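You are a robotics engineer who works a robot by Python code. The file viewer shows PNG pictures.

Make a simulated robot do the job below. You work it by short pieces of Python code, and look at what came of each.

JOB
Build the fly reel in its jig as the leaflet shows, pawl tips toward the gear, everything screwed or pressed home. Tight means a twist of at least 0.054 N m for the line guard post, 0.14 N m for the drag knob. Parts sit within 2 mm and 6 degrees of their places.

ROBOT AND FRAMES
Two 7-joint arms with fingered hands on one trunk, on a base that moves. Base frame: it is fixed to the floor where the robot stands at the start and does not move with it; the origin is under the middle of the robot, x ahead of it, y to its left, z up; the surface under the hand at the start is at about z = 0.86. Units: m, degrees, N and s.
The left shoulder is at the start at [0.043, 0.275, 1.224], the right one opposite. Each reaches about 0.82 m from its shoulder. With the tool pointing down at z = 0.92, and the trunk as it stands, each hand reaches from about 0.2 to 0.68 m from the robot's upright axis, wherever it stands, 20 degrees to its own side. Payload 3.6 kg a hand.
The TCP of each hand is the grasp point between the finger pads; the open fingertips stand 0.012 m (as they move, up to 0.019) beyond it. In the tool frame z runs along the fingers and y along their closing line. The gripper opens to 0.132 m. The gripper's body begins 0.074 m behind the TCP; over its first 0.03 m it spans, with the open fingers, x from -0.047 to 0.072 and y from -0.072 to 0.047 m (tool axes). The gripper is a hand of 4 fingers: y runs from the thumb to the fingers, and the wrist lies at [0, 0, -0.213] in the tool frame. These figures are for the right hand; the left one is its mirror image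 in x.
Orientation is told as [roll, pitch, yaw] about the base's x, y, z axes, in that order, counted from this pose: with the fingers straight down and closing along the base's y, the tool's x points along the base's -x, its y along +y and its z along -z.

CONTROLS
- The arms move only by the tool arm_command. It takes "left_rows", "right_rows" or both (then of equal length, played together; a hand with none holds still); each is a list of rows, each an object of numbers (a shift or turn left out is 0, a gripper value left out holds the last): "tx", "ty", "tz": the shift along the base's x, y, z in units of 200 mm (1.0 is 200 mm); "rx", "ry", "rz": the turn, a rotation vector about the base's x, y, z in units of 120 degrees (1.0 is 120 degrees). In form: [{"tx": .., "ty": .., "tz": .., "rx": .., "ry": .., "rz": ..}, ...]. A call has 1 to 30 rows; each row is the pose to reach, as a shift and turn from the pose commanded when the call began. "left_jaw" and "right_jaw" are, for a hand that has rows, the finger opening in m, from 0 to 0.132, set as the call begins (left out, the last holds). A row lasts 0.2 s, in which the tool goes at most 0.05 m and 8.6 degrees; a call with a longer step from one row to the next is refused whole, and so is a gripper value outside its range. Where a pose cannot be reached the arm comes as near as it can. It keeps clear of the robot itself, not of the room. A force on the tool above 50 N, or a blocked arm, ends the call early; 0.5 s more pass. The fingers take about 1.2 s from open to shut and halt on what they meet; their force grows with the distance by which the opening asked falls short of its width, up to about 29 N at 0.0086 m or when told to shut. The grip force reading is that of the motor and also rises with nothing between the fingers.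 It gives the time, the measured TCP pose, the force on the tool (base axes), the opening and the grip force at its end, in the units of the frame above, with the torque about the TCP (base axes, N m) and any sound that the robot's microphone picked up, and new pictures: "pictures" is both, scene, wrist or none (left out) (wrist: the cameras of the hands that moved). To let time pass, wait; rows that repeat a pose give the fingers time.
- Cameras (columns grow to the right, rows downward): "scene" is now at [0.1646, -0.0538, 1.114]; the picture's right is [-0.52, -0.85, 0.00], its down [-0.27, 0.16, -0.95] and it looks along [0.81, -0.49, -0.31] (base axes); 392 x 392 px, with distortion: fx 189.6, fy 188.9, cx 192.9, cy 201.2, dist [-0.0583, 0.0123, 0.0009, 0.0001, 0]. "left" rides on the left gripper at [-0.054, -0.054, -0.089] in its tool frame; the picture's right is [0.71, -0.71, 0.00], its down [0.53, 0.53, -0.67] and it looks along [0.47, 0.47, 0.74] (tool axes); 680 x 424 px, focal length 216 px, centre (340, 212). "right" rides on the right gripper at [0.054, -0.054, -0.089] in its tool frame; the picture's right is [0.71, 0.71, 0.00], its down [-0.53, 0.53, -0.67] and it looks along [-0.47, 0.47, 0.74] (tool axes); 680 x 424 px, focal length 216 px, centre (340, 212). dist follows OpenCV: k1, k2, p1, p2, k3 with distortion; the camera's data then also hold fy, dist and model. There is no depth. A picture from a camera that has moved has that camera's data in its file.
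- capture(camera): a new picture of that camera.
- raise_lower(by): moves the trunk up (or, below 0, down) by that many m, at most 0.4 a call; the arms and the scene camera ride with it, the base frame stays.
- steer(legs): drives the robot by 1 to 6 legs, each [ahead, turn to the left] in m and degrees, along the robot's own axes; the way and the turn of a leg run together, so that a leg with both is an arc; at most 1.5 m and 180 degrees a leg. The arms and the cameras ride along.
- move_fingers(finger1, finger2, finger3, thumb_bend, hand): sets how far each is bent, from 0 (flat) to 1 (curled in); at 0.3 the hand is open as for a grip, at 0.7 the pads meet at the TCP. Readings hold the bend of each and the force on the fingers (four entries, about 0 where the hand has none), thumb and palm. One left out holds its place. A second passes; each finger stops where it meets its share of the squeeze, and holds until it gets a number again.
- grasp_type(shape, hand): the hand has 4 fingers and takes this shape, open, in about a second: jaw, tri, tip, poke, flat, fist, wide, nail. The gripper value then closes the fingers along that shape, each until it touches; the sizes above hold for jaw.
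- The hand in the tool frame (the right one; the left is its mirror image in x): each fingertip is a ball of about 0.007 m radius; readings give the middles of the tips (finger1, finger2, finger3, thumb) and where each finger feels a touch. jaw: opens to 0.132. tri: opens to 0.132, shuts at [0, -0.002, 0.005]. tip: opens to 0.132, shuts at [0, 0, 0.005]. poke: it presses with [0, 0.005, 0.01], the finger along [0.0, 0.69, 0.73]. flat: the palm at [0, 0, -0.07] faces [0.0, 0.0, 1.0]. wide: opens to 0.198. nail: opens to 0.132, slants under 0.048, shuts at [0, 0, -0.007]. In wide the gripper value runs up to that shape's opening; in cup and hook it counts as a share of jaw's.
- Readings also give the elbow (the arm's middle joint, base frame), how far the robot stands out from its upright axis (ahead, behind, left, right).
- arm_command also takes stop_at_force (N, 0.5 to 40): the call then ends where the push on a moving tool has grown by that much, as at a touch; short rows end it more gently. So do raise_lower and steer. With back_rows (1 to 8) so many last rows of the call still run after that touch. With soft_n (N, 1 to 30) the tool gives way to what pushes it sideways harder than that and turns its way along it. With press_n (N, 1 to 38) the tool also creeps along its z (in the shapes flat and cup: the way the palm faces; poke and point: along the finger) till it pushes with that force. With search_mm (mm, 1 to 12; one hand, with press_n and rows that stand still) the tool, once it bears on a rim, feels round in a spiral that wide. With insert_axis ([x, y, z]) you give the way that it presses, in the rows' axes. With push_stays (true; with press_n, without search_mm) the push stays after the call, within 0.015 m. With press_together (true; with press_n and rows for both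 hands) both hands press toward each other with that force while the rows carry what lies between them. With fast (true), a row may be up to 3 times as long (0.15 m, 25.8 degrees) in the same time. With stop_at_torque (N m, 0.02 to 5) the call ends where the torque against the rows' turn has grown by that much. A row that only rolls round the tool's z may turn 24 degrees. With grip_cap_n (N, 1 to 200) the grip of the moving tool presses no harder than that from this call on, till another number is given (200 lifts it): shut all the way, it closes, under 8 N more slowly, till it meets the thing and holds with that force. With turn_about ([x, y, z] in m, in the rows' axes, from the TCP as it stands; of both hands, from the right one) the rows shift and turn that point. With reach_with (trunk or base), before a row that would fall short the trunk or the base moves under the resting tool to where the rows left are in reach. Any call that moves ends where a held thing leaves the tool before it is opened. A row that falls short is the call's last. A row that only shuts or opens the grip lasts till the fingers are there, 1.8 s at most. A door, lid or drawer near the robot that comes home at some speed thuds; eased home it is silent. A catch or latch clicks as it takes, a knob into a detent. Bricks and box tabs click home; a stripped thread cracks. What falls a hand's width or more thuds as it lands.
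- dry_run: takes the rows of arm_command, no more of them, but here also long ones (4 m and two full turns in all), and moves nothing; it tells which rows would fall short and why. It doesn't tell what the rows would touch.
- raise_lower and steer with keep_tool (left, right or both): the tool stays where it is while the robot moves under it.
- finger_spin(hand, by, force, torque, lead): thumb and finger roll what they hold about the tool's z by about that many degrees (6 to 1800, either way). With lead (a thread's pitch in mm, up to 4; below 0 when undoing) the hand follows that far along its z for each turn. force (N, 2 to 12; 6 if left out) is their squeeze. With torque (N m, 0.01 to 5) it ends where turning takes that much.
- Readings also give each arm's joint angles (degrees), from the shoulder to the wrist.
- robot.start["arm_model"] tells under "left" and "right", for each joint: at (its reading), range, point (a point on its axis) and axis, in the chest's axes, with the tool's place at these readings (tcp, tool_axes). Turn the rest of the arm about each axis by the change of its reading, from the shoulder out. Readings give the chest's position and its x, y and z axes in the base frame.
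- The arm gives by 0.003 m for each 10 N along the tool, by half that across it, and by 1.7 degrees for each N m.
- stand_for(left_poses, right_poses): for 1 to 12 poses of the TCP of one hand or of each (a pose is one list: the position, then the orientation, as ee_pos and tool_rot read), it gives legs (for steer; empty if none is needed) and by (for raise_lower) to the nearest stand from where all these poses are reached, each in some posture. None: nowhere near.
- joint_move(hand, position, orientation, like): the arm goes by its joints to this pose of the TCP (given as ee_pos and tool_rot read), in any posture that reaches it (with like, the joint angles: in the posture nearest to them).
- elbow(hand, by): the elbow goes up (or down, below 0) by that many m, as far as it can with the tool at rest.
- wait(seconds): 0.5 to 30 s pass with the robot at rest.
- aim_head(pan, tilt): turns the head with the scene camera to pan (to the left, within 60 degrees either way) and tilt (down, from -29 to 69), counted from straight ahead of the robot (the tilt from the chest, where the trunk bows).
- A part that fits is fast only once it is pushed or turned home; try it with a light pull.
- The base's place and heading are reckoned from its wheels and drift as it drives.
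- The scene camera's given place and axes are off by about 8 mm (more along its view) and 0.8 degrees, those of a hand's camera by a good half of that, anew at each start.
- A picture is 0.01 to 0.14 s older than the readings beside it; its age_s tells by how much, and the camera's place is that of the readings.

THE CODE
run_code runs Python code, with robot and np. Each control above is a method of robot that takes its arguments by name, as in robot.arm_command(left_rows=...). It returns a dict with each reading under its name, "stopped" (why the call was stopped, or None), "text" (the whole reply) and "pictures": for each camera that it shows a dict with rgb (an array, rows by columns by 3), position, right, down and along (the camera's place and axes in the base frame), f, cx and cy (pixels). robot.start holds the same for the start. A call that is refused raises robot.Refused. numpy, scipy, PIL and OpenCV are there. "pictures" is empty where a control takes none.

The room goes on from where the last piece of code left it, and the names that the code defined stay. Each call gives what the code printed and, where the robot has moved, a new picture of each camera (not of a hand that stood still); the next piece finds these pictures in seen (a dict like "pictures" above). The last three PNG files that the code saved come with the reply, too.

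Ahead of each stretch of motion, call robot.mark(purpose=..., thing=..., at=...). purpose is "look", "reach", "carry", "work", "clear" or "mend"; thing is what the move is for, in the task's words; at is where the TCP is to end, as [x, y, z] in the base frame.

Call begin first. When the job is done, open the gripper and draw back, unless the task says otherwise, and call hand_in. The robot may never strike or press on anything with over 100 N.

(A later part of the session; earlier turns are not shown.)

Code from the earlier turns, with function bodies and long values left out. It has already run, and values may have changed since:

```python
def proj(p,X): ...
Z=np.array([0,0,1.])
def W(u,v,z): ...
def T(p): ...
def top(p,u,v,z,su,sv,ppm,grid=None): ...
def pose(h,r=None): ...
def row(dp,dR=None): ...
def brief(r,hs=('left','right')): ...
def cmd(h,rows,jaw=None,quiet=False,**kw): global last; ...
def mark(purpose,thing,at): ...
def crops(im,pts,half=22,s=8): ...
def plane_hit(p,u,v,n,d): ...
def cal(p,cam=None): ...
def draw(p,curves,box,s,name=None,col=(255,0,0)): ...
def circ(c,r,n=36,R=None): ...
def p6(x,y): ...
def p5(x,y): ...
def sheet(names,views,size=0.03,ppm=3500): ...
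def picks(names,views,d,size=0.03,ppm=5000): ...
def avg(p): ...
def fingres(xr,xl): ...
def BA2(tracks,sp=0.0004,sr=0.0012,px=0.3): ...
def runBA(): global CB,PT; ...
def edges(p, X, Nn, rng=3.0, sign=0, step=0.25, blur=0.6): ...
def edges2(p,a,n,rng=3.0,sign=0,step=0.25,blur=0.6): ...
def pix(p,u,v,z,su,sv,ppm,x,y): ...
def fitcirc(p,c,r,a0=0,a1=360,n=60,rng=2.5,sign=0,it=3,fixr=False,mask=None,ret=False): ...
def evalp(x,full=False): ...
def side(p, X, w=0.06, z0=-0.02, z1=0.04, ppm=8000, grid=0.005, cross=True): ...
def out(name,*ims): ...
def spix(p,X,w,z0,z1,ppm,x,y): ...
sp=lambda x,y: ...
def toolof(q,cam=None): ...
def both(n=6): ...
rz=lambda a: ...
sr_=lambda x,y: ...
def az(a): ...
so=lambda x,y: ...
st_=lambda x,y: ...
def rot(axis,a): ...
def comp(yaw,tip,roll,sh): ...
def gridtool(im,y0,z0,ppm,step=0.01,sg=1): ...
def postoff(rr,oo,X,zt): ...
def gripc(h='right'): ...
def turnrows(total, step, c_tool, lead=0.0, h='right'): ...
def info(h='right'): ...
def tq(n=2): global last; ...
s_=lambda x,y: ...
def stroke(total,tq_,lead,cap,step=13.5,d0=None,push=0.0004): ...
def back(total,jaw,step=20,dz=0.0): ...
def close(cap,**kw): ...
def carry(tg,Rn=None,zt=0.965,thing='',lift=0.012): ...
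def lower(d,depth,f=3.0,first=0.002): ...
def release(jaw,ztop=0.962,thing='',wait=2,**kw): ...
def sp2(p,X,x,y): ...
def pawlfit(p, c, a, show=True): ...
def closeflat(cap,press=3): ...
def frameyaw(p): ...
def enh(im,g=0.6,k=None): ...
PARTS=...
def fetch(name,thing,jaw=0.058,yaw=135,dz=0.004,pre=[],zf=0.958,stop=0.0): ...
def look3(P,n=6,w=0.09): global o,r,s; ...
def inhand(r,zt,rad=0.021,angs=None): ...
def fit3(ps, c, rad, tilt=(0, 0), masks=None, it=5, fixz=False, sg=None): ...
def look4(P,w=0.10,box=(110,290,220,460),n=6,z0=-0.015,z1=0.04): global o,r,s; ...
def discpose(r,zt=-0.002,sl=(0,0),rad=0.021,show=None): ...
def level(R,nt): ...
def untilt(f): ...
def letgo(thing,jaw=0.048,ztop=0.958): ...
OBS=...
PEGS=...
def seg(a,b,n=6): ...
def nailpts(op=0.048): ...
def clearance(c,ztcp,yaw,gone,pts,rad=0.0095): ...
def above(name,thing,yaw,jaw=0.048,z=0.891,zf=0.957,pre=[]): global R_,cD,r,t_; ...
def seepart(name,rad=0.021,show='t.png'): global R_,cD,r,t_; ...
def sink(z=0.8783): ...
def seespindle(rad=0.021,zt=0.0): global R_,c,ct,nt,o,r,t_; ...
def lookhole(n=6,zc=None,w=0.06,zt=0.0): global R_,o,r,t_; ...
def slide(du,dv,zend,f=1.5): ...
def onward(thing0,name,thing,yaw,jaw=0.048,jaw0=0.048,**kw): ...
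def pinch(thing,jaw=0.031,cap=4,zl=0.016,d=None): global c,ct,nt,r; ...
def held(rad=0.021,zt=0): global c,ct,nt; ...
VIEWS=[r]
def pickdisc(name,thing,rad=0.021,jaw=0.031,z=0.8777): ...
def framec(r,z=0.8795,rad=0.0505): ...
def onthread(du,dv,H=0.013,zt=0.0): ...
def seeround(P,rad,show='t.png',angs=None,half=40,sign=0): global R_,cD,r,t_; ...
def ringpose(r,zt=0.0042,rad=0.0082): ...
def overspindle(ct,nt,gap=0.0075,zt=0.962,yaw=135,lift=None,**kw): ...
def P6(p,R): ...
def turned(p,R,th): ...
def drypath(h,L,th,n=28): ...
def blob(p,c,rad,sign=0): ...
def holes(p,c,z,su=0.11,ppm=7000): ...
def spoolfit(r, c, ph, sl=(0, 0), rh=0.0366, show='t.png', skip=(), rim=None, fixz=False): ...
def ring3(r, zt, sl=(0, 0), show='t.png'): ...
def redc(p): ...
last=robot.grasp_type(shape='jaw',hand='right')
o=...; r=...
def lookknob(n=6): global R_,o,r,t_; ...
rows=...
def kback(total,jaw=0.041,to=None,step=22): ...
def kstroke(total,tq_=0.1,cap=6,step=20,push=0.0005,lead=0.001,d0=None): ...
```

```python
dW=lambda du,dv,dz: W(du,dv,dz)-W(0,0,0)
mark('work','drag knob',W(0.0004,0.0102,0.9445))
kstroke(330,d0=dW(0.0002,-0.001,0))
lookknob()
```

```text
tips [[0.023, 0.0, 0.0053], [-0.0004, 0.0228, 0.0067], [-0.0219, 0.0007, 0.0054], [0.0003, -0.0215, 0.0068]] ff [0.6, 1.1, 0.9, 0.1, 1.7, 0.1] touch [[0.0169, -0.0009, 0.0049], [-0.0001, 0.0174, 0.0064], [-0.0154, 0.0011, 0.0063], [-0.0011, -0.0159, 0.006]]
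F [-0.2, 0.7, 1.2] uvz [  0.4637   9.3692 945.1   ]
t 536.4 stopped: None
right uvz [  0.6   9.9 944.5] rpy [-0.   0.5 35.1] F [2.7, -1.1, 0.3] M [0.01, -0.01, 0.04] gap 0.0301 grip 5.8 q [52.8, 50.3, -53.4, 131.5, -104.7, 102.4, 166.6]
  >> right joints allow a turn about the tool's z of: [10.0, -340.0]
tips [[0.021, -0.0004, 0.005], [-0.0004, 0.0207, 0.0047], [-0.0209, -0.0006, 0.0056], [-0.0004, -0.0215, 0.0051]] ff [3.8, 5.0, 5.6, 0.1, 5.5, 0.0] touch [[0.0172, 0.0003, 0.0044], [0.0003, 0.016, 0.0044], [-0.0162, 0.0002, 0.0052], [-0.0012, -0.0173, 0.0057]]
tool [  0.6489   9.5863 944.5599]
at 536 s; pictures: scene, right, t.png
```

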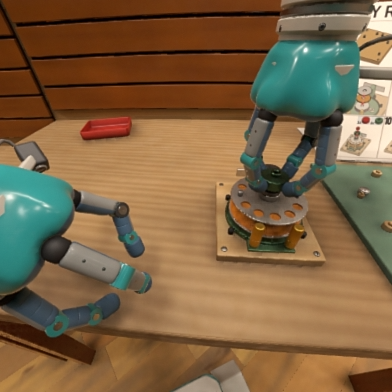

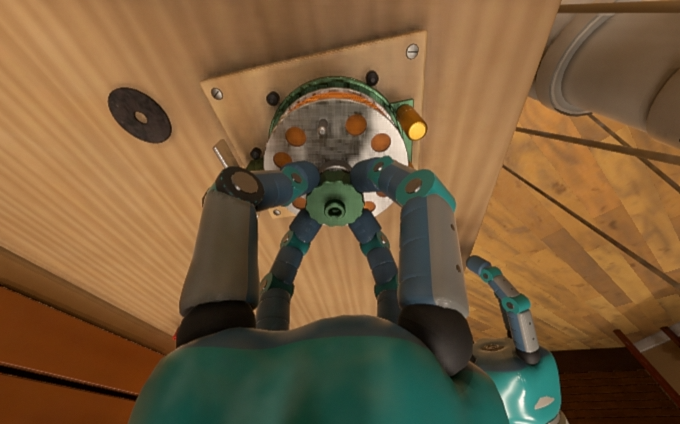

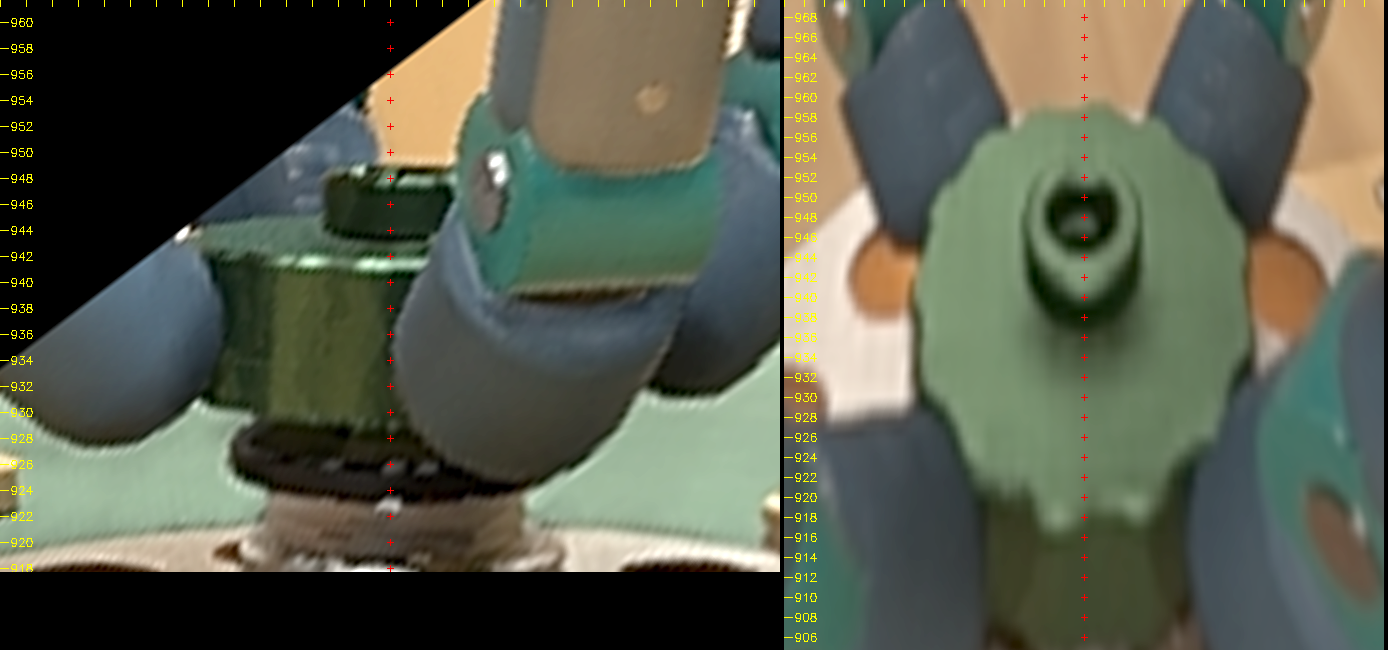

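```python
mark('work','drag knob',W(0.0004,0.0102,0.944))
kback(330,to=W(0.0004,0.0098,0.9452))
p=T(pose('right')[0]); 
kstroke(330,d0=dW(np.clip(0.0004-p[0],-0.001,0.001)*0.5,np.clip(0.0102-p[1],-0.002,0.002)*0.5,0),push=0.0002)
lookknob()
```

```text
t 540.8 stopped: None
right uvz [ -0.5   9.6 945.9] rpy [0.1 0.6 5.1] F [0.6, -0.2, 0.1] M [-0.02, -0.02, -0.02] gap 0.0407 grip 0.0 q [70.7, 58.1, -75.0, 131.9, -99.3, 83.6, -159.9]
  >> right joints allow a turn about the tool's z of: [340.0, -10.0]
tips [[0.0201, -0.0002, 0.0051], [0.0004, 0.0228, 0.0053], [-0.0228, 0.0002, 0.0052], [-0.0003, -0.0221, 0.0049]] ff [4.0, 3.8, 4.6, 0.0, 2.6, 0.0] touch [[0.0166, -0.0008, 0.0048], [0.0007, 0.0171, 0.0053], [-0.0178, 0.0008, 0.005], [-0.0015, -0.0172, 0.0048]]
F [0.4, 0.8, 0.1] uvz [ -0.4185   9.8183 945.7   ]
t 545.9 stopped: None
right uvz [ -0.3  10.9 943.3] rpy [-0.1  0.5 34.8] F [0.8, -0.9, 0.2] M [-0.04, 0.03, 0.06] gap 0.0316 grip 6.2 q [52.2, 49.8, -53.1, 131.3, -105.2, 102.9, 166.5]
  >> right joints allow a turn about the tool's z of: [10.0, -340.0]
tips [[0.0201, -0.0002, 0.0051], [0.0, 0.0209, 0.0045], [-0.0219, 0.0002, 0.0052], [-0.0003, -0.0221, 0.0049]] ff [5.5, 3.7, 5.5, 0.0, 4.5, 0.0] touch [[0.0166, -0.0009, 0.0049], [0.0014, 0.0156, 0.0053], [-0.0163, 0.0007, 0.0048], [-0.0007, -0.0166, 0.0055]]
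tool [ -0.1306  10.9153 944.4981]
at 546 s; pictures: scene, t.png
```

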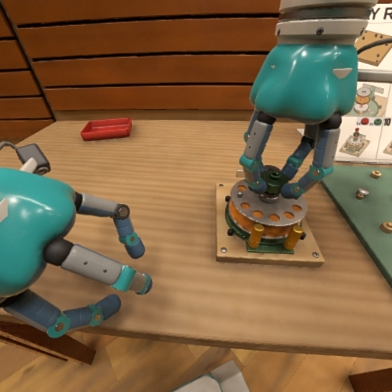

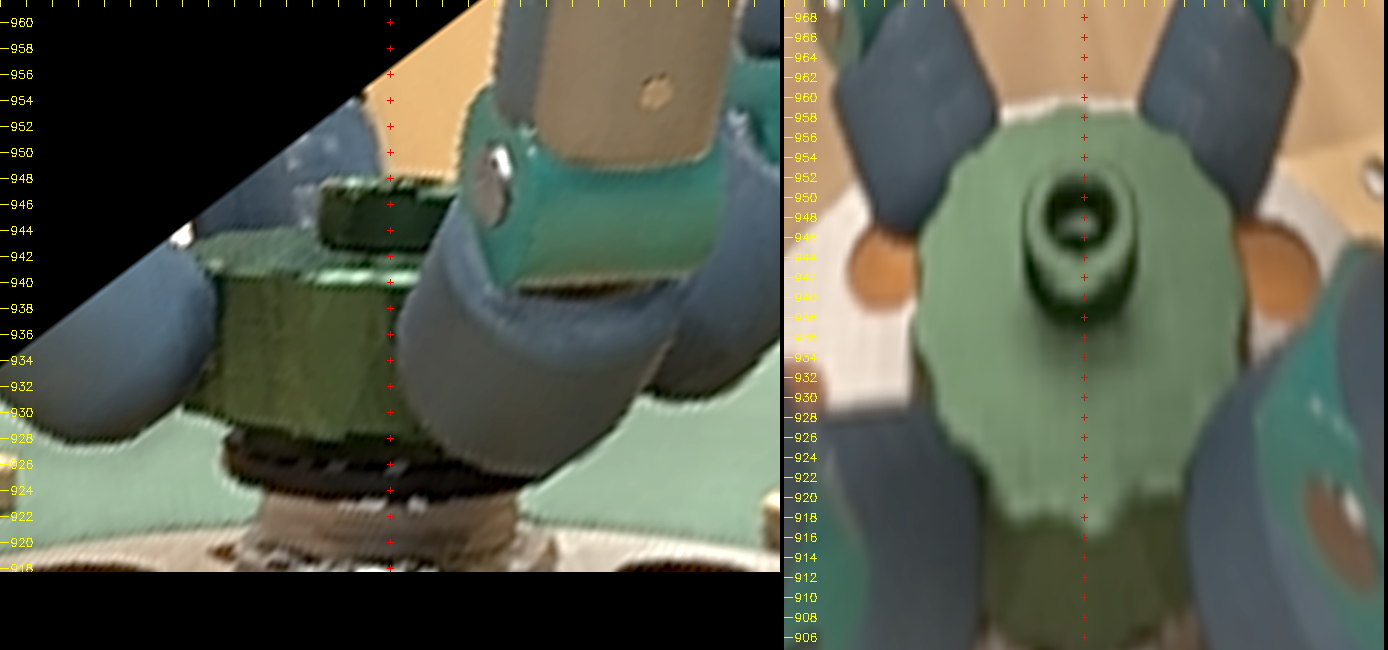

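```python
mark('work','drag knob',W(0.0004,0.0102,0.944))
kback(330,to=W(0.0002,0.0102,0.9442))
p=T(pose('right')[0]); 
kstroke(330,d0=dW(np.clip(0.0004-p[0],-0.001,0.001)*0.5,np.clip(0.0102-p[1],-0.002,0.002)*0.5,0),push=0.0002,step=17)
lookknob()
```

```text
t 550.3 stopped: None
right uvz [  0.6   8.3 945.3] rpy [-0.1  0.7  5.1] F [-0.3, 0.0, -0.1] M [0.0, 0.0, 0.0] gap 0.0415 grip 0.0 q [71.2, 58.2, -75.1, 131.9, -98.7, 83.7, -160.0]
  >> right joints allow a turn about the tool's z of: [340.0, -10.0]
tips [[0.0237, -0.0005, 0.0059], [0.0003, 0.0226, 0.0062], [-0.0229, 0.0006, 0.0062], [0.0, -0.0233, 0.0056]] ff [1.1, 1.1, 0.5, 0.0, 1.6, 0.0] touch [[0.0172, 0.0001, 0.0056], [-0.0006, 0.0173, 0.0067], [-0.0183, -0.0007, 0.006], [0.0001, -0.0186, 0.0046]]
F [-0.8, -0.6, 1.2] uvz [ -0.5754   9.9775 945.5   ]
t 555.5 stopped: None
right uvz [ -0.4  10.1 942.9] rpy [ 0.   0.4 34.9] F [0.2, -1.0, 2.1] M [0.01, -0.05, 0.04] gap 0.0353 grip 4.6 q [52.2, 49.7, -53.1, 131.5, -105.3, 103.1, 166.8]
  >> right joints allow a turn about the tool's z of: [10.0, -340.0]
tips [[0.0222, 0.0002, 0.0034], [0.0004, 0.0212, 0.0038], [-0.0224, 0.0007, 0.0051], [0.0001, -0.0228, 0.0037]] ff [4.0, 2.1, 3.6, 0.0, 4.3, 0.1] touch [[0.0174, 0.0005, 0.0034], [-0.0023, 0.0172, 0.004], [-0.0186, -0.003, 0.005], [0.0006, -0.0184, 0.0038]]
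tool [ -0.9691  10.0964 942.8208]
at 555 s; pictures: scene, right, t.png
```

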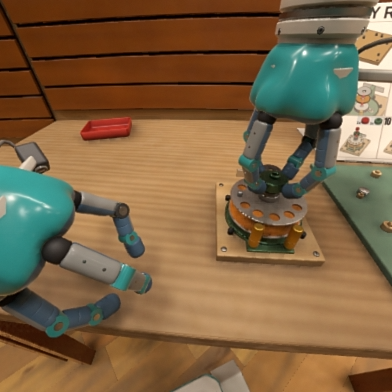

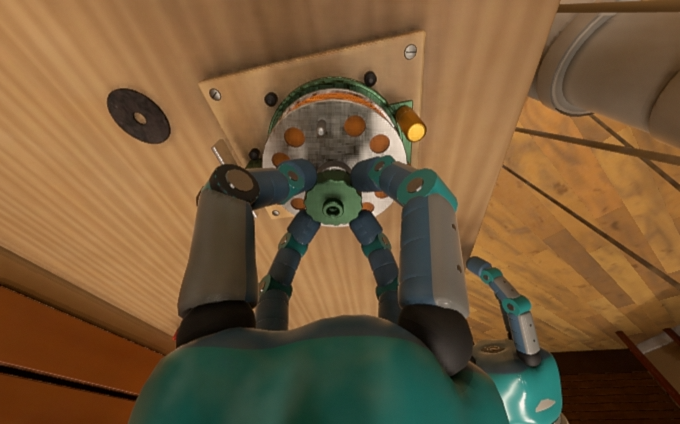

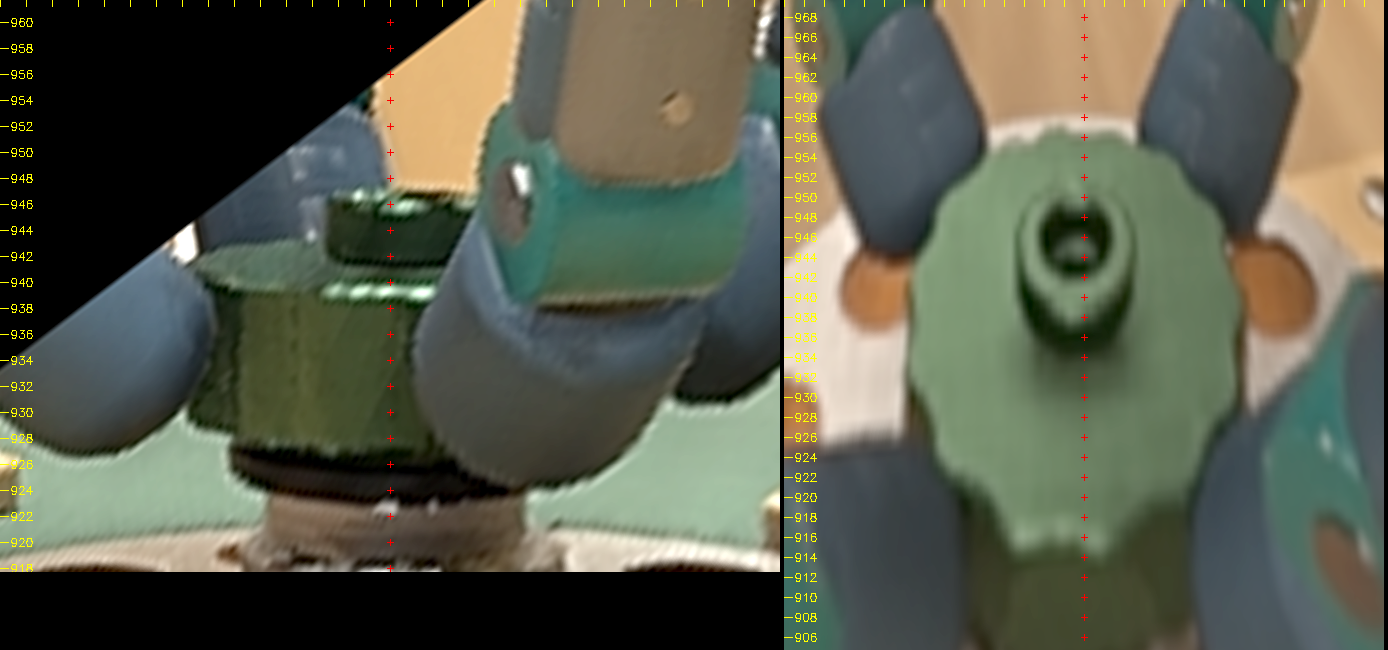

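```python
mark('work','drag knob',W(0.0004,0.0102,0.943))
kback(330,to=W(0.0002,0.0102,0.9438))
p=T(pose('right')[0]); 
kstroke(330,d0=dW(np.clip(0.0004-p[0],-0.001,0.001)*0.5,np.clip(0.0102-p[1],-0.002,0.002)*0.5,0),push=0.0,step=11.1,tq_=0.1)
lookknob()
```

```text
t 560.2 stopped: None
right uvz [ -0.3  10.4 944. ] rpy [0.2 0.6 5. ] F [-0.2, 0.2, 0.9] M [0.02, 0.04, 0.01] gap 0.0419 grip 0.0 q [71.7, 58.4, -75.4, 132.0, -98.5, 83.3, -159.8]
  >> right joints allow a turn about the tool's z of: [340.0, -10.0]
tips [[0.0215, 0.0003, 0.0045], [0.0011, 0.0203, 0.0052], [-0.0208, -0.0001, 0.0051], [0.0001, -0.0201, 0.0048]] ff [4.4, 5.0, 5.2, 0.0, 4.0, 0.0] touch [[0.0166, -0.0001, 0.0056], [-0.0009, 0.0156, 0.0055], [-0.0161, 0.0004, 0.0054], [0.0004, -0.0176, 0.0052]]
F [-0.2, 1.2, -0.2] uvz [ -0.3165  10.7979 943.8   ]
t 565.2 stopped: stopped in row 17 (right hand): the torque grew by the amount asked; the commanded pose is now the measured one
right uvz [  0.6   8.8 943.6] rpy [  -0.2    0.3 -165. ] F [0.2, -0.2, 0.2] M [0.03, 0.0, -0.09] gap 0.0315 grip 5.7 q [62.7, 56.1, -65.2, 132.6, -101.8, 91.5, 9.3]
  >> right joints allow a turn about the tool's z of: [170.0, -180.0]
  >> stopped in row 17 (right hand): the torque grew by the amount asked; the commanded pose is now the measured one
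tips [[0.0218, -0.0001, 0.0048], [0.0002, 0.0203, 0.0052], [-0.0196, 0.0002, 0.0051], [-0.0005, -0.0215, 0.0046]] ff [5.2, 4.1, 4.8, 0.0, 4.2, 0.1] touch [[0.0168, 0.0005, 0.0044], [0.0005, 0.0163, 0.0052], [-0.0163, 0.0001, 0.0049], [-0.0008, -0.0171, 0.0049]]
tool [  0.4195   8.5911 943.5172]
at 565 s; pictures: scene, right, t.png
```

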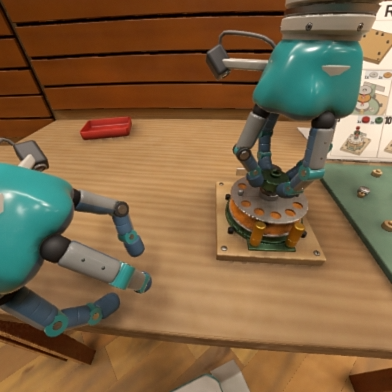

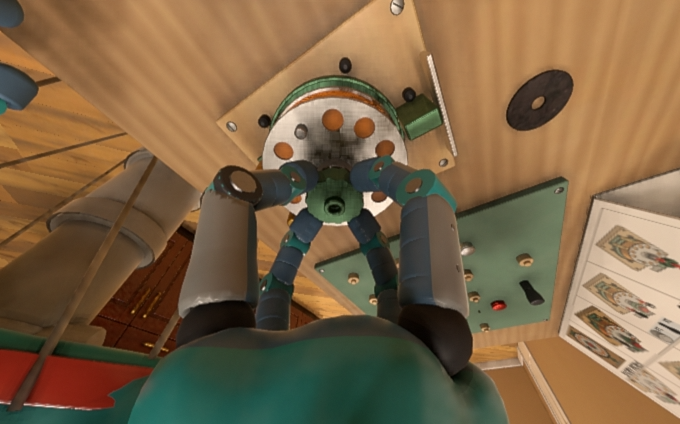

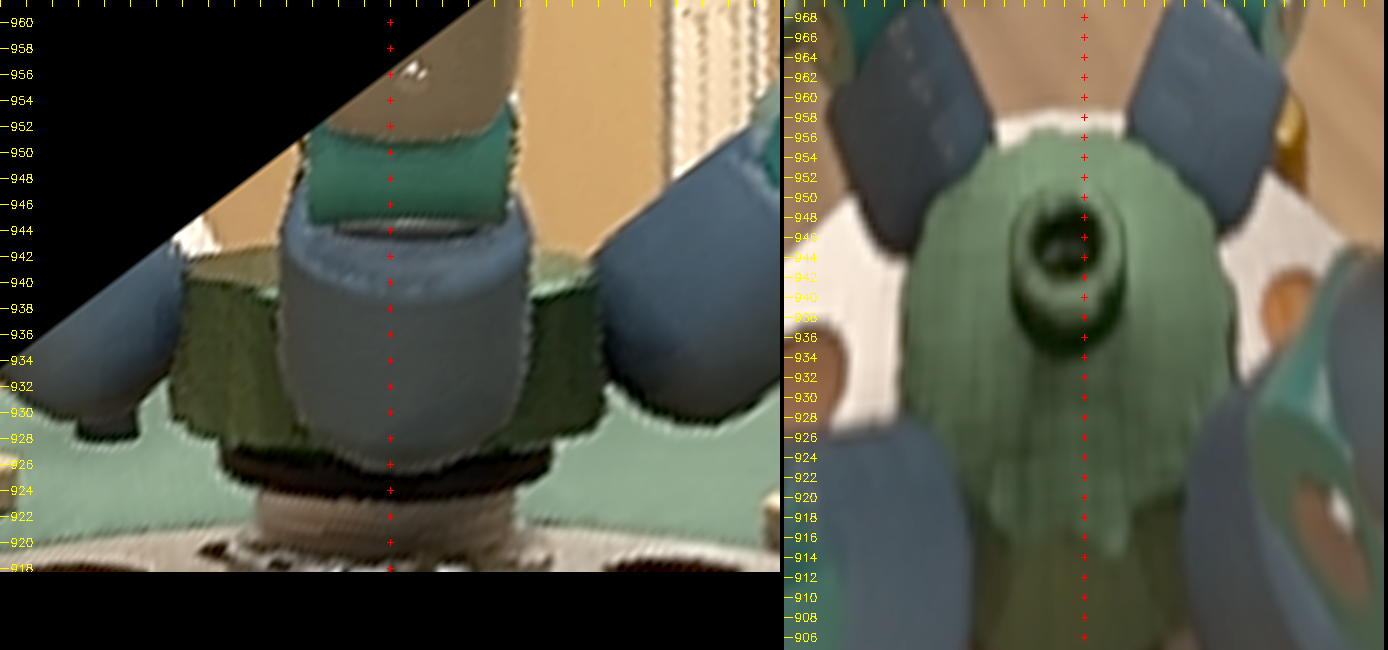

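```python
tq(2)
out('t.png',enh(top(r,0.0,0.01,0.912,0.16,0.16,5000,0.01),0.8),enh(top(r,0.0,0.01,0.88,0.16,0.16,5000,0.01),0.8))
```

```text
Mz [-0.09, -0.07, -0.08] -0.08 [0.72, 0.01, -0.05]
at 566 s; pictures: scene, t.png
```

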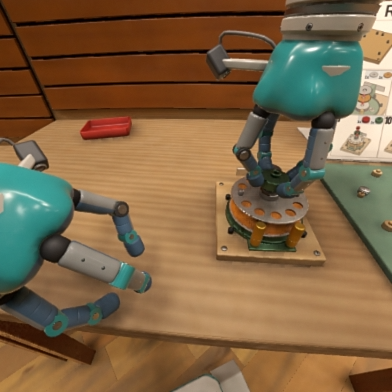

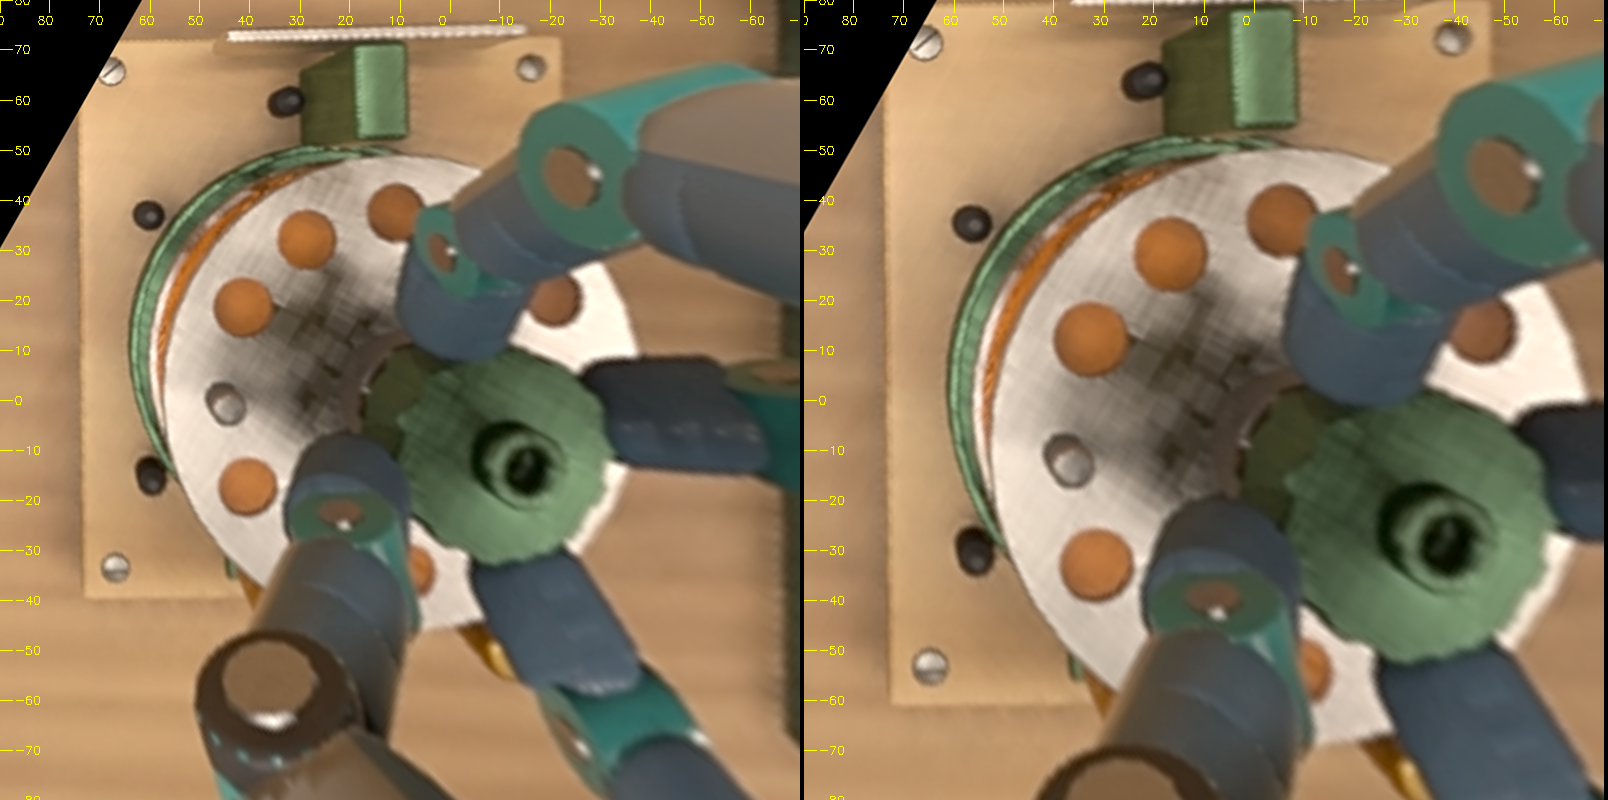

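```python
print(frameyaw(r))
mark('work','drag knob',pose('right')[0])
rows=turnrows(18,1.8,np.array([0.0005,-0.0005,0]),0.0)
cmd('right',rows,jaw=0.018,grip_cap_n=14,stop_at_torque=0.3); info(); tq(1)
```

```text
(np.float64(1.310277255076138), np.float64(0.11620084772707251))
t 569.4 stopped: stopped in row 10 (right hand): the torque grew by the amount asked; the commanded pose is now the measured one
right uvz [ -0.8  10.4 943.8] rpy [  -0.2    0.4 -178.1] F [1.7, 1.2, 0.3] M [-0.01, 0.02, 0.27] gap 0.0315 grip 14.0 q [62.0, 55.4, -64.3, 132.4, -102.1, 92.4, 22.4]
  >> right joints allow a turn about the tool's z of: [150.0, -190.0]
  >> stopped in row 10 (right hand): the torque grew by the amount asked; the commanded pose is now the measured one
tips [[0.0207, 0.0, 0.0041], [-0.0004, 0.0198, 0.0042], [-0.0197, -0.0002, 0.0044], [-0.0006, -0.0213, 0.0043]] ff [13.9, 11.9, 12.3, 0.0, 13.7, 0.0] touch [[0.0167, 0.0, 0.0038], [0.0001, 0.0158, 0.0052], [-0.0157, -0.0001, 0.0054], [0.0, -0.0171, 0.0041]]
Mz [0.27, 0.3] 0.28500000000000003 [1.54, 2.04, -0.36]
at 570 s; pictures: scene, right
```

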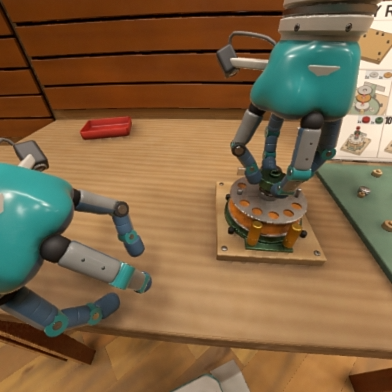

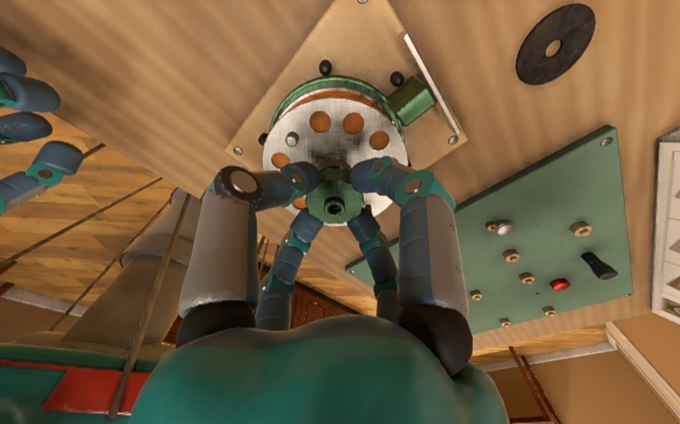

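```python
lookknob(); print(frameyaw(r))
out('t2.png',enh(top(r,0.0,0.01,0.912,0.17,0.17,5000,0.01),0.8))
try: spoolfit(r,W(-0.0005,0.0095,0.912),270,rh=0.036,show='t3.png',skip=(1,2,8,9,10,11),fixz=True)
except Exception as e: print(e)
```

```text
tool [ -0.2558   9.6586 944.0748]
(np.float64(-0.8156487264874808), np.float64(0.046378292046936796))
spool [  0.7546  10.4695 912.0056] tilt 1.82 high az 68 pin az 269.59 hole r 6.07 res 0.1 in tool [ 0.8408 -0.6127 32.0784] [-0.007  0.024 -1.   ]
at 570 s; pictures: t.png, t2.png, t3.png
```

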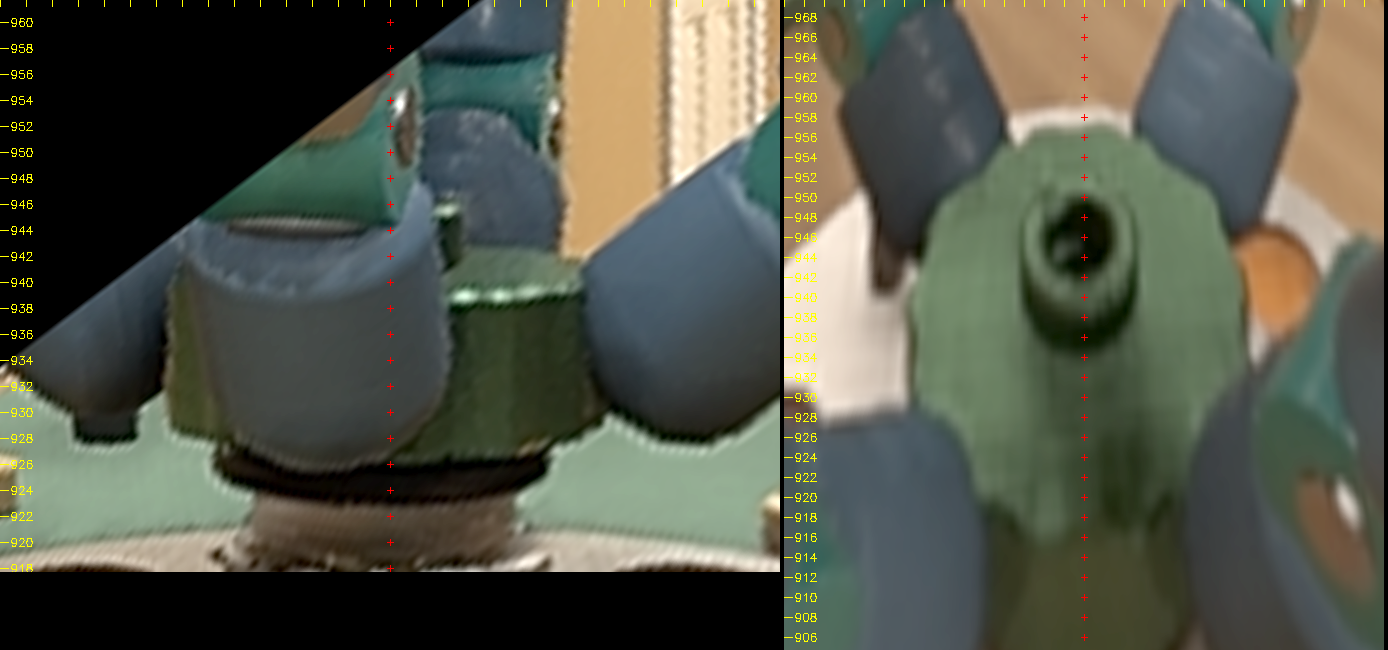

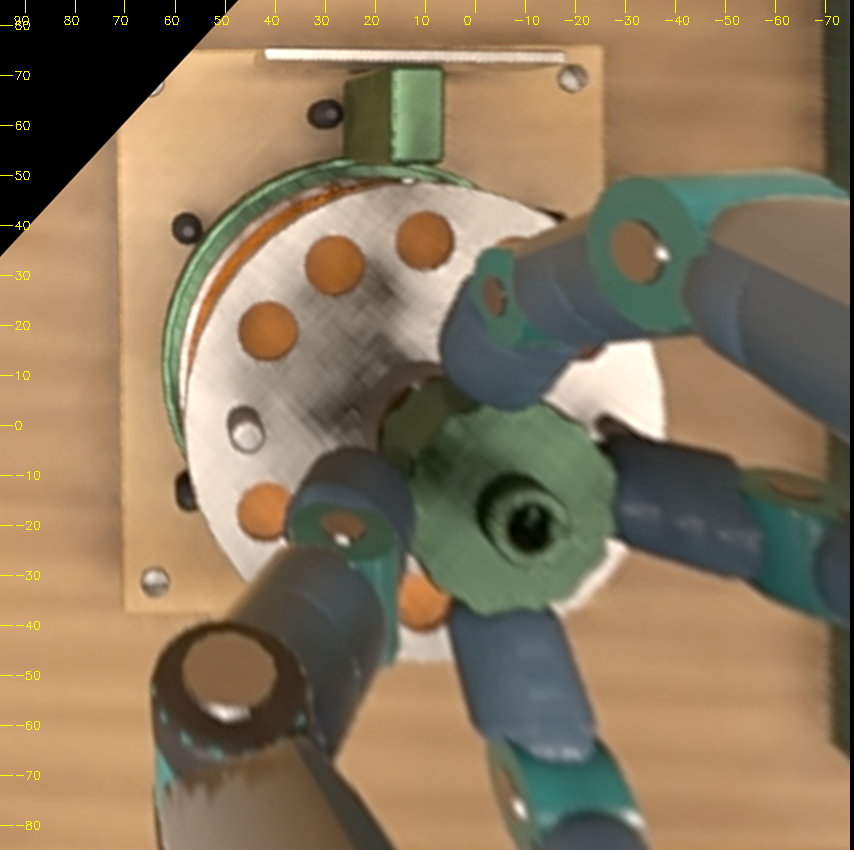

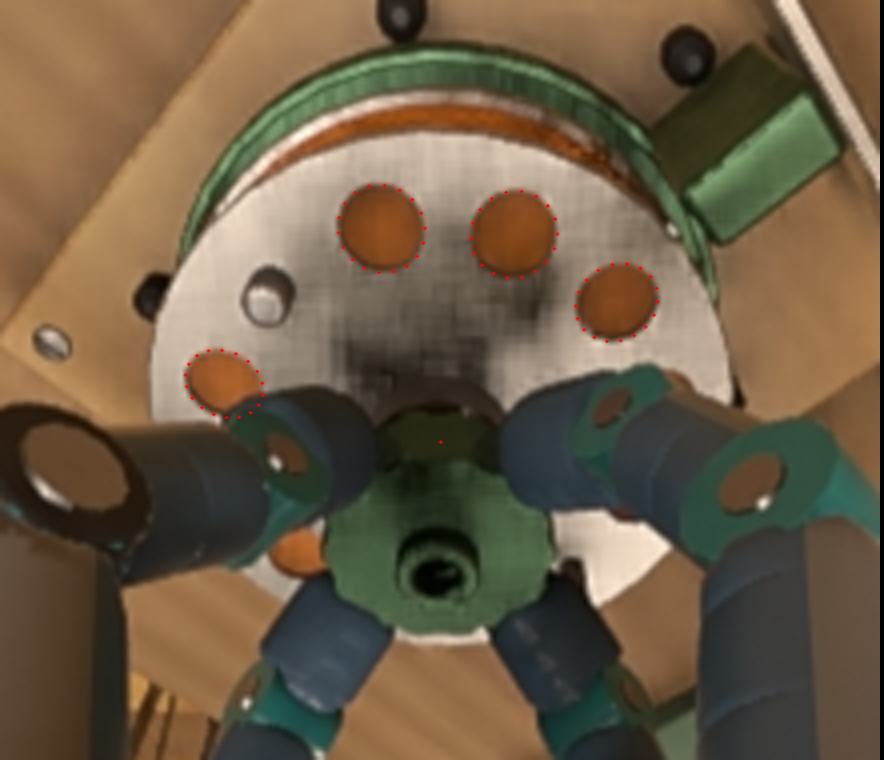

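```python
print(PARTS); print(OBS)
for i,p in enumerate(VIEWS): print(i,T(p['position']).round(3))
ims=[enh(side(VIEWS[i],W(0.090,-0.349,0.872),w=0.05,z0=-0.015,z1=0.025,ppm=6500,grid=0.005),0.8) for i in (7,8,9,10,11)]
out('t.png',*ims)
ims=[enh(side(VIEWS[i],W(0.069,-0.172,0.872),w=0.05,z0=-0.015,z1=0.025,ppm=6500,grid=0.005),0.8) for i in (7,8,9,10,13)]
out('t2.png',*ims)
ims=[enh(side(VIEWS[i],W(0.131,-0.300,0.872),w=0.05,z0=-0.015,z1=0.045,ppm=6500,grid=0.005),0.8) for i in (7,8,9,10,11)]
out('t3.png',*ims)
```

```text
{'steelA': (-0.0746, -0.1645, 0.879), 'steelB': (0.0623, -0.2316, 0.879), 'corkA': (-0.074, -0.2326, 0.8797), 'corkB': (-0.0054, -0.3, 0.8798), 'corkC': (0.0636, -0.4359, 0.8797), 'blue': (-0.0043, -0.4364, 0.8804), 'washer': (0.0627, -0.2998, 0.8799), 'bearA': (-0.0061, -0.1641, 0.8819), 'bearB': (0.0303, -0.3572, 0.8736), 'knob': (0.1355, -0.4072, 0.88)}
{'steelA': (-0.0746, -0.1645, 0.021, 0.879), 'steelB': (0.0623, -0.2316, 0.021, 0.879), 'corkB': (-0.0054, -0.3, 0.021, 0.88), 'corkC': (0.0636, -0.4359, 0.021, 0.88), 'blue': (-0.0043, -0.4364, 0.021, 0.8804), 'washer': (0.0627, -0.2998, 0.013, 0.88), 'bearA': (-0.0061, -0.1641, 0.01, 0.882), 'bearB': (0.0303, -0.3572, 0.01, 0.8736), 'cap': (0.09, -0.349, 0.01, 0.878), 'knob': (0.13, -0.407, 0.017, 0.886), 'handle': (0.131, -0.3, 0.008, 0.902), 'cw': (0.069, -0.172, 0.009, 0.88), 'leaf': None}
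0 [ 0.153 -0.415  0.984]
1 [ 0.15  -0.415  0.969]
2 [ 0.15  -0.416  0.986]
3 [ 0.081 -0.41   0.985]
4 [ 0.082 -0.411  0.969]
5 [ 0.082 -0.411  0.986]
6 [ 0.081 -0.16   0.992]
7 [ 0.094 -0.31   0.978]
8 [ 0.096 -0.311  0.962]
9 [ 0.137 -0.276  0.984]
10 [ 0.141 -0.276  0.97 ]
11 [ 0.141 -0.276  0.987]
12 [0.081 0.005 1.021]
13 [ 0.14  -0.328  0.993]
at 570 s; pictures: t.png, t2.png, t3.png
```

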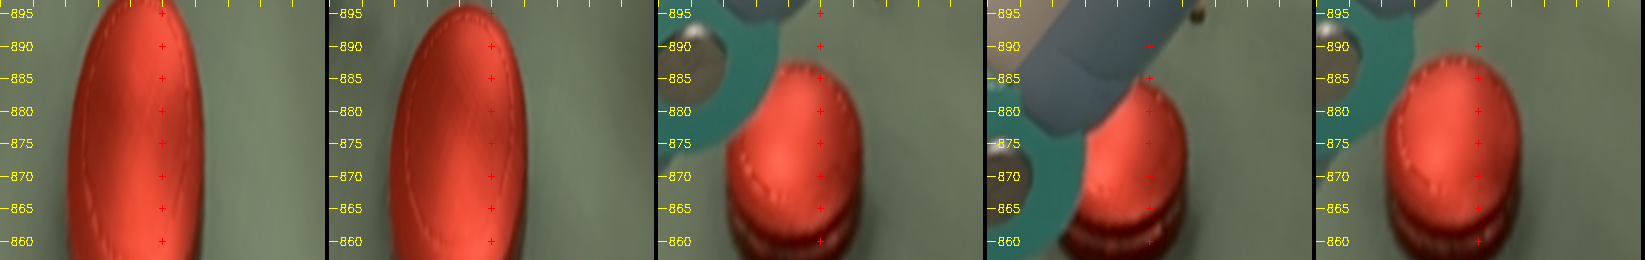

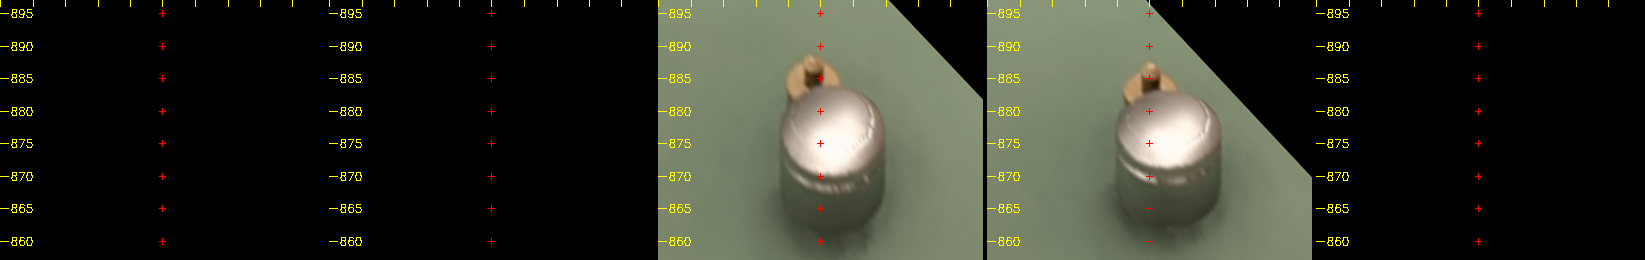

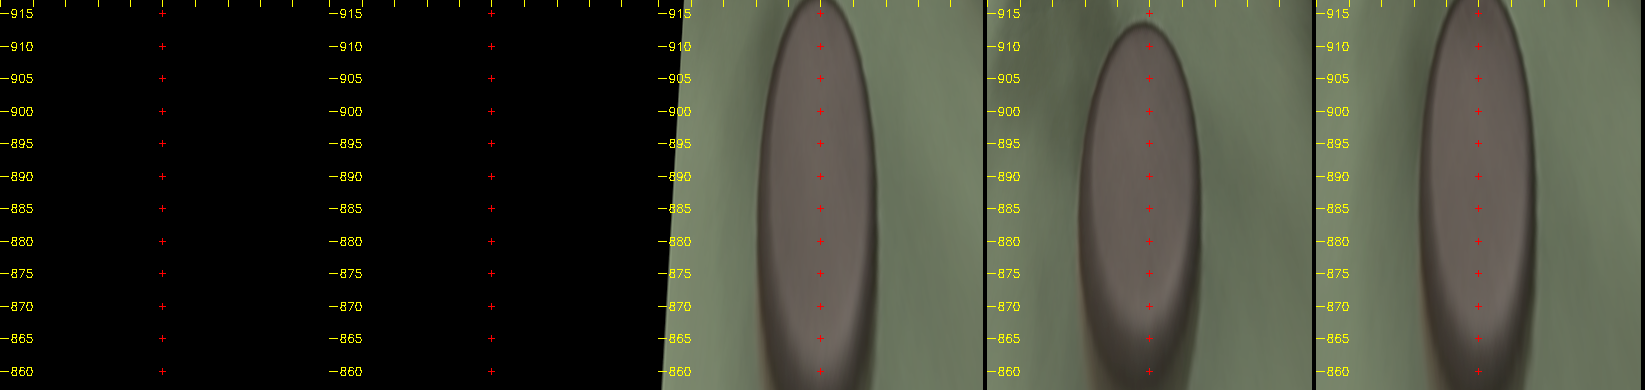

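```python
def crop(p,X,half=30,k=10):
    uv=proj(p,X)[0].astype(int); box=np.array([uv[0]-half,uv[1]-half,uv[0]+half,uv[1]+half]); return box
for i in (7,8,9,11,13):
    for z in (0.873,0.876):
        try:
            c_,r_,e_=fitcirc(VIEWS[i],W(0.092,-0.351,z),0.0105,a0=np.arange(0,360,5.),rng=4,it=5)
            print(i,z,T(c_)*1000,round(r_*1000,2),round(e_,2))
        except Exception as e: print(i,e)
ims=[enh(side(VIEWS[i],W(0.092,-0.351,0.872),w=0.04,z0=-0.025,z1=0.025,ppm=9000,grid=0.002),0.7) for i in (9,11,13,3)]
out('t.png',*ims)
ims=[enh(top(VIEWS[i],0.092,-0.351,0.875,0.04,0.04,9000,0.005),0.7) for i in (7,11,13,3)]
out('t2.png',*ims)
```

```text
7 0.873 [  93.8167 -351.8578  873.    ] 10.73 0.06
7 0.876 [  93.817  -350.6636  876.    ] 10.42 0.06
8 0.873 [  94.5316 -352.4737  873.    ] 10.79 0.06
8 0.876 [  94.5925 -351.0963  876.    ] 10.43 0.06
9 0.873 [  92.1501 -353.0001  873.    ] 10.66 0.05
9 0.876 [  93.3678 -350.9166  876.    ] 10.37 0.05
11 0.873 [  91.3787 -353.8333  873.    ] 10.71 0.08
11 0.876 [  92.6767 -351.7934  876.    ] 10.43 0.07
13 0.873 [  91.8782 -349.9767  873.    ] 10.68 0.05
13 0.876 [  93.0824 -349.4244  876.    ] 10.41 0.05
at 570 s; pictures: t.png, t2.png
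```

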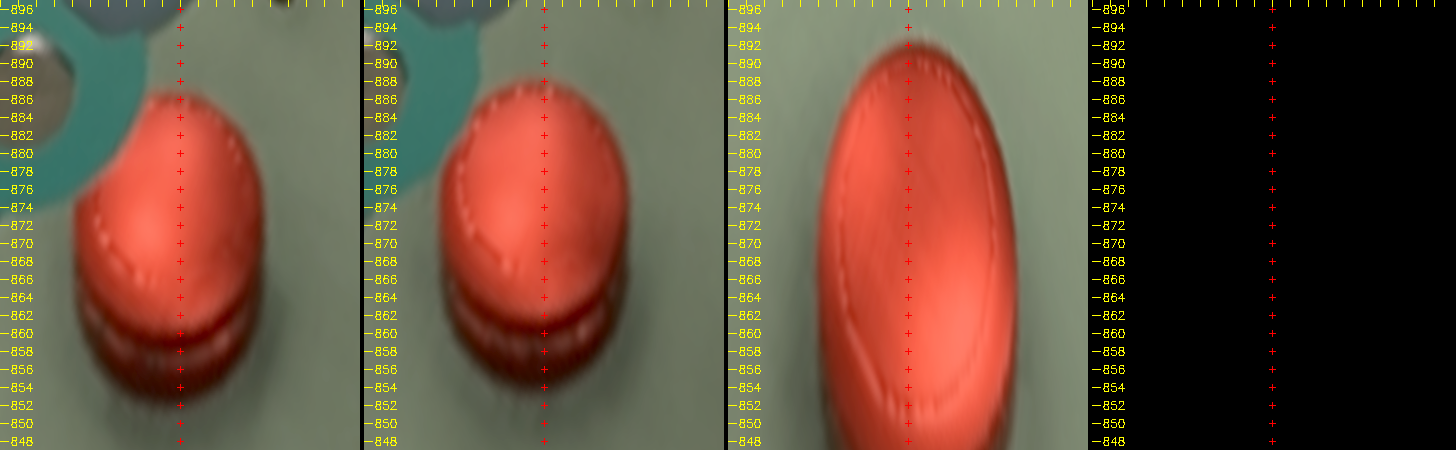

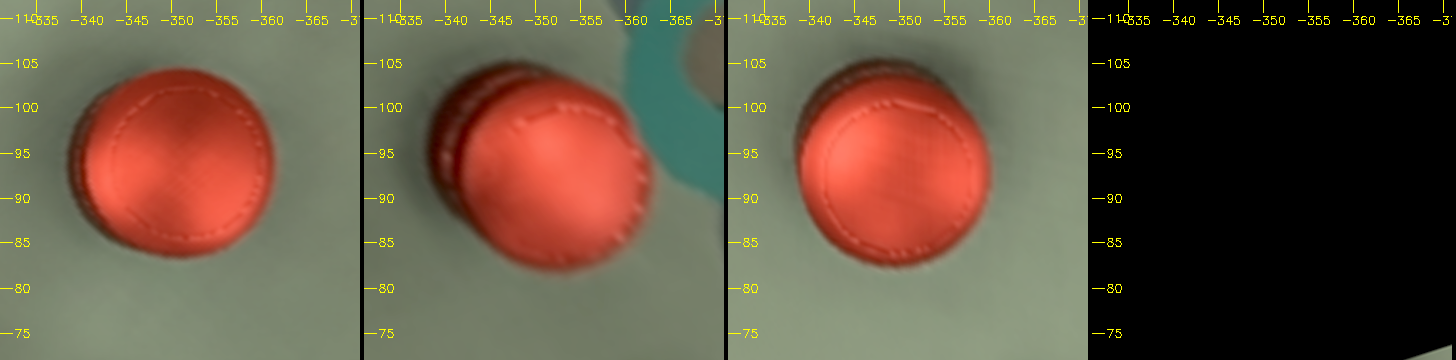

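```python
gone=['steelA','steelB','corkB','corkC','blue','washer','bearA','bearB','knob']
print(PEGS)
for yaw in range(150,345,10):
    print(yaw,[ (round(a*1000,1),b) for a,b in (clearance((0.0938,-0.350),0.870,yaw,gone+['cap'],nailpts(0.034)),clearance((0.070,-0.173),0.870,yaw,gone+['cap','cw'],nailpts(0.028)))])
for i in (6,9,10,11,12,13):
    ims=[]
    for z in (0.874,0.877):
        try:
            c_,r_,e_=fitcirc(VIEWS[i],W(0.071,-0.174,z),0.008,a0=np.arange(0,360,5.),rng=4,it=5)
            print(i,z,T(c_)*1000,round(r_*1000,2),round(e_,2))
        except Exception as e: print(i,e)
ims=[enh(side(VIEWS[i],W(0.071,-0.173,0.872),w=0.04,z0=-0.02,z1=0.025,ppm=9000,grid=0.002),0.7) for i in (9,10,11,12)]
out('t.png',*ims)
ims=[enh(top(VIEWS[i],0.071,-0.172,0.876,0.04,0.04,9000,0.005),0.7) for i in (6,9,11,12)]
out('t2.png',*ims)
ims=[enh(side(p,W(0.131,-0.300,0.872),w=0.04,z0=-0.015,z1=0.05,ppm=7000,grid=0.005),0.7) for p in (VIEWS[6],VIEWS[12],r,o)]
out('t3.png',*ims)
```

```text
[(0.131, -0.232, 0.0075, 0.8815), (0.063, -0.164, 0.005, 0.8815), (-0.006, -0.232, 0.0075, 0.8815), (-0.074, -0.2326, 0.0075, 0.8815), (-0.075, -0.3, 0.005, 0.8815), (-0.075, -0.368, 0.002, 0.8815), (0.063, -0.368, 0.002, 0.8815), (-0.0746, -0.1645, 0.0075, 0.8815), (0.0623, -0.2316, 0.0075, 0.8815), (-0.0054, -0.3, 0.0075, 0.8815), (0.0636, -0.4359, 0.0075, 0.8815), (-0.0043, -0.4364, 0.0075, 0.8815), (0.0627, -0.2998, 0.0075, 0.8815), (-0.0061, -0.1641, 0.0065, 0.8815)]
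150 [(np.float64(-6.0), 'handle'), (np.float64(3.7), 'peg')]
160 [(np.float64(1.5), 'handle'), (np.float64(2.4), 'peg')]
170 [(np.float64(0.1), 'leaf'), (np.float64(-7.3), 'peg')]
180 [(np.float64(-1.3), 'leaf'), (np.float64(-4.1), 'peg')]
190 [(np.float64(0.1), 'leaf'), (np.float64(-2.3), 'peg')]
200 [(np.float64(0.1), 'peg'), (np.float64(-3.8), 'peg')]
210 [(np.float64(-3.4), 'peg'), (np.float64(-4.7), 'peg')]
220 [(np.float64(-1.7), 'peg'), (np.float64(-9.5), 'peg')]
230 [(np.float64(4.2), 'peg'), (np.float64(-4.4), 'peg')]
240 [(np.float64(-0.2), 'peg'), (np.float64(-3.2), 'peg')]
250 [(np.float64(-9.5), 'peg'), (np.float64(-1.6), 'peg')]
260 [(np.float64(-2.2), 'peg'), (np.float64(0.2), 'peg')]
270 [(np.float64(6.6), 'peg'), (np.float64(2.1), 'peg')]
280 [(np.float64(0.9), 'peg'), (np.float64(4.1), 'peg')]
290 [(np.float64(-4.9), 'peg'), (np.float64(6.1), 'peg')]
300 [(np.float64(-9.5), 'peg'), (np.float64(6.5), 'peg')]
310 [(np.float64(-5.3), 'peg'), (np.float64(-8.2), 'peg')]
320 [(np.float64(-7.6), 'handle'), (np.float64(-9.5), 'peg')]
330 [(np.float64(-6.0), 'handle'), (np.float64(3.7), 'peg')]
340 [(np.float64(1.5), 'handle'), (np.float64(2.4), 'peg')]
6 0.874 [  70.6508 -173.2639  874.    ] 8.64 0.2
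6 0.877 [  70.9083 -172.9149  877.    ] 8.42 0.19
9 0.874 [  72.21   -175.5356  874.    ] 8.94 0.13
9 0.877 [  70.7299 -172.6973  877.    ] 6.07 0.13
10 0.874 [  69.9586 -174.2882  874.    ] 6.98 0.21
10 0.877 [  71.3687 -171.7588  877.    ] 6.25 0.07
11 0.874 [  71.8221 -175.3346  874.    ] 8.78 0.13
11 0.877 [  69.8115 -172.3355  877.    ] 6.49 0.1
12 0.874 [  71.5328 -175.4411  874.    ] 8.5 0.14
12 0.877 [  71.8271 -174.3698  877.    ] 7.88 0.12
numpy/_core/fromnumeric.py:3860: RuntimeWarning: Mean of empty slice.
  return _methods._mean(a, axis=axis, dtype=dtype,
numpy/_core/_methods.py:144: RuntimeWarning: invalid value encountered in divide
  ret = ret.dtype.type(ret / rcount)
13 too many indices for array: array is 1-dimensional, but 2 were indexed
13 too many indices for array: array is 1-dimensional, but 2 were indexed
at 570 s; pictures: t.png, t2.png, t3.png
```

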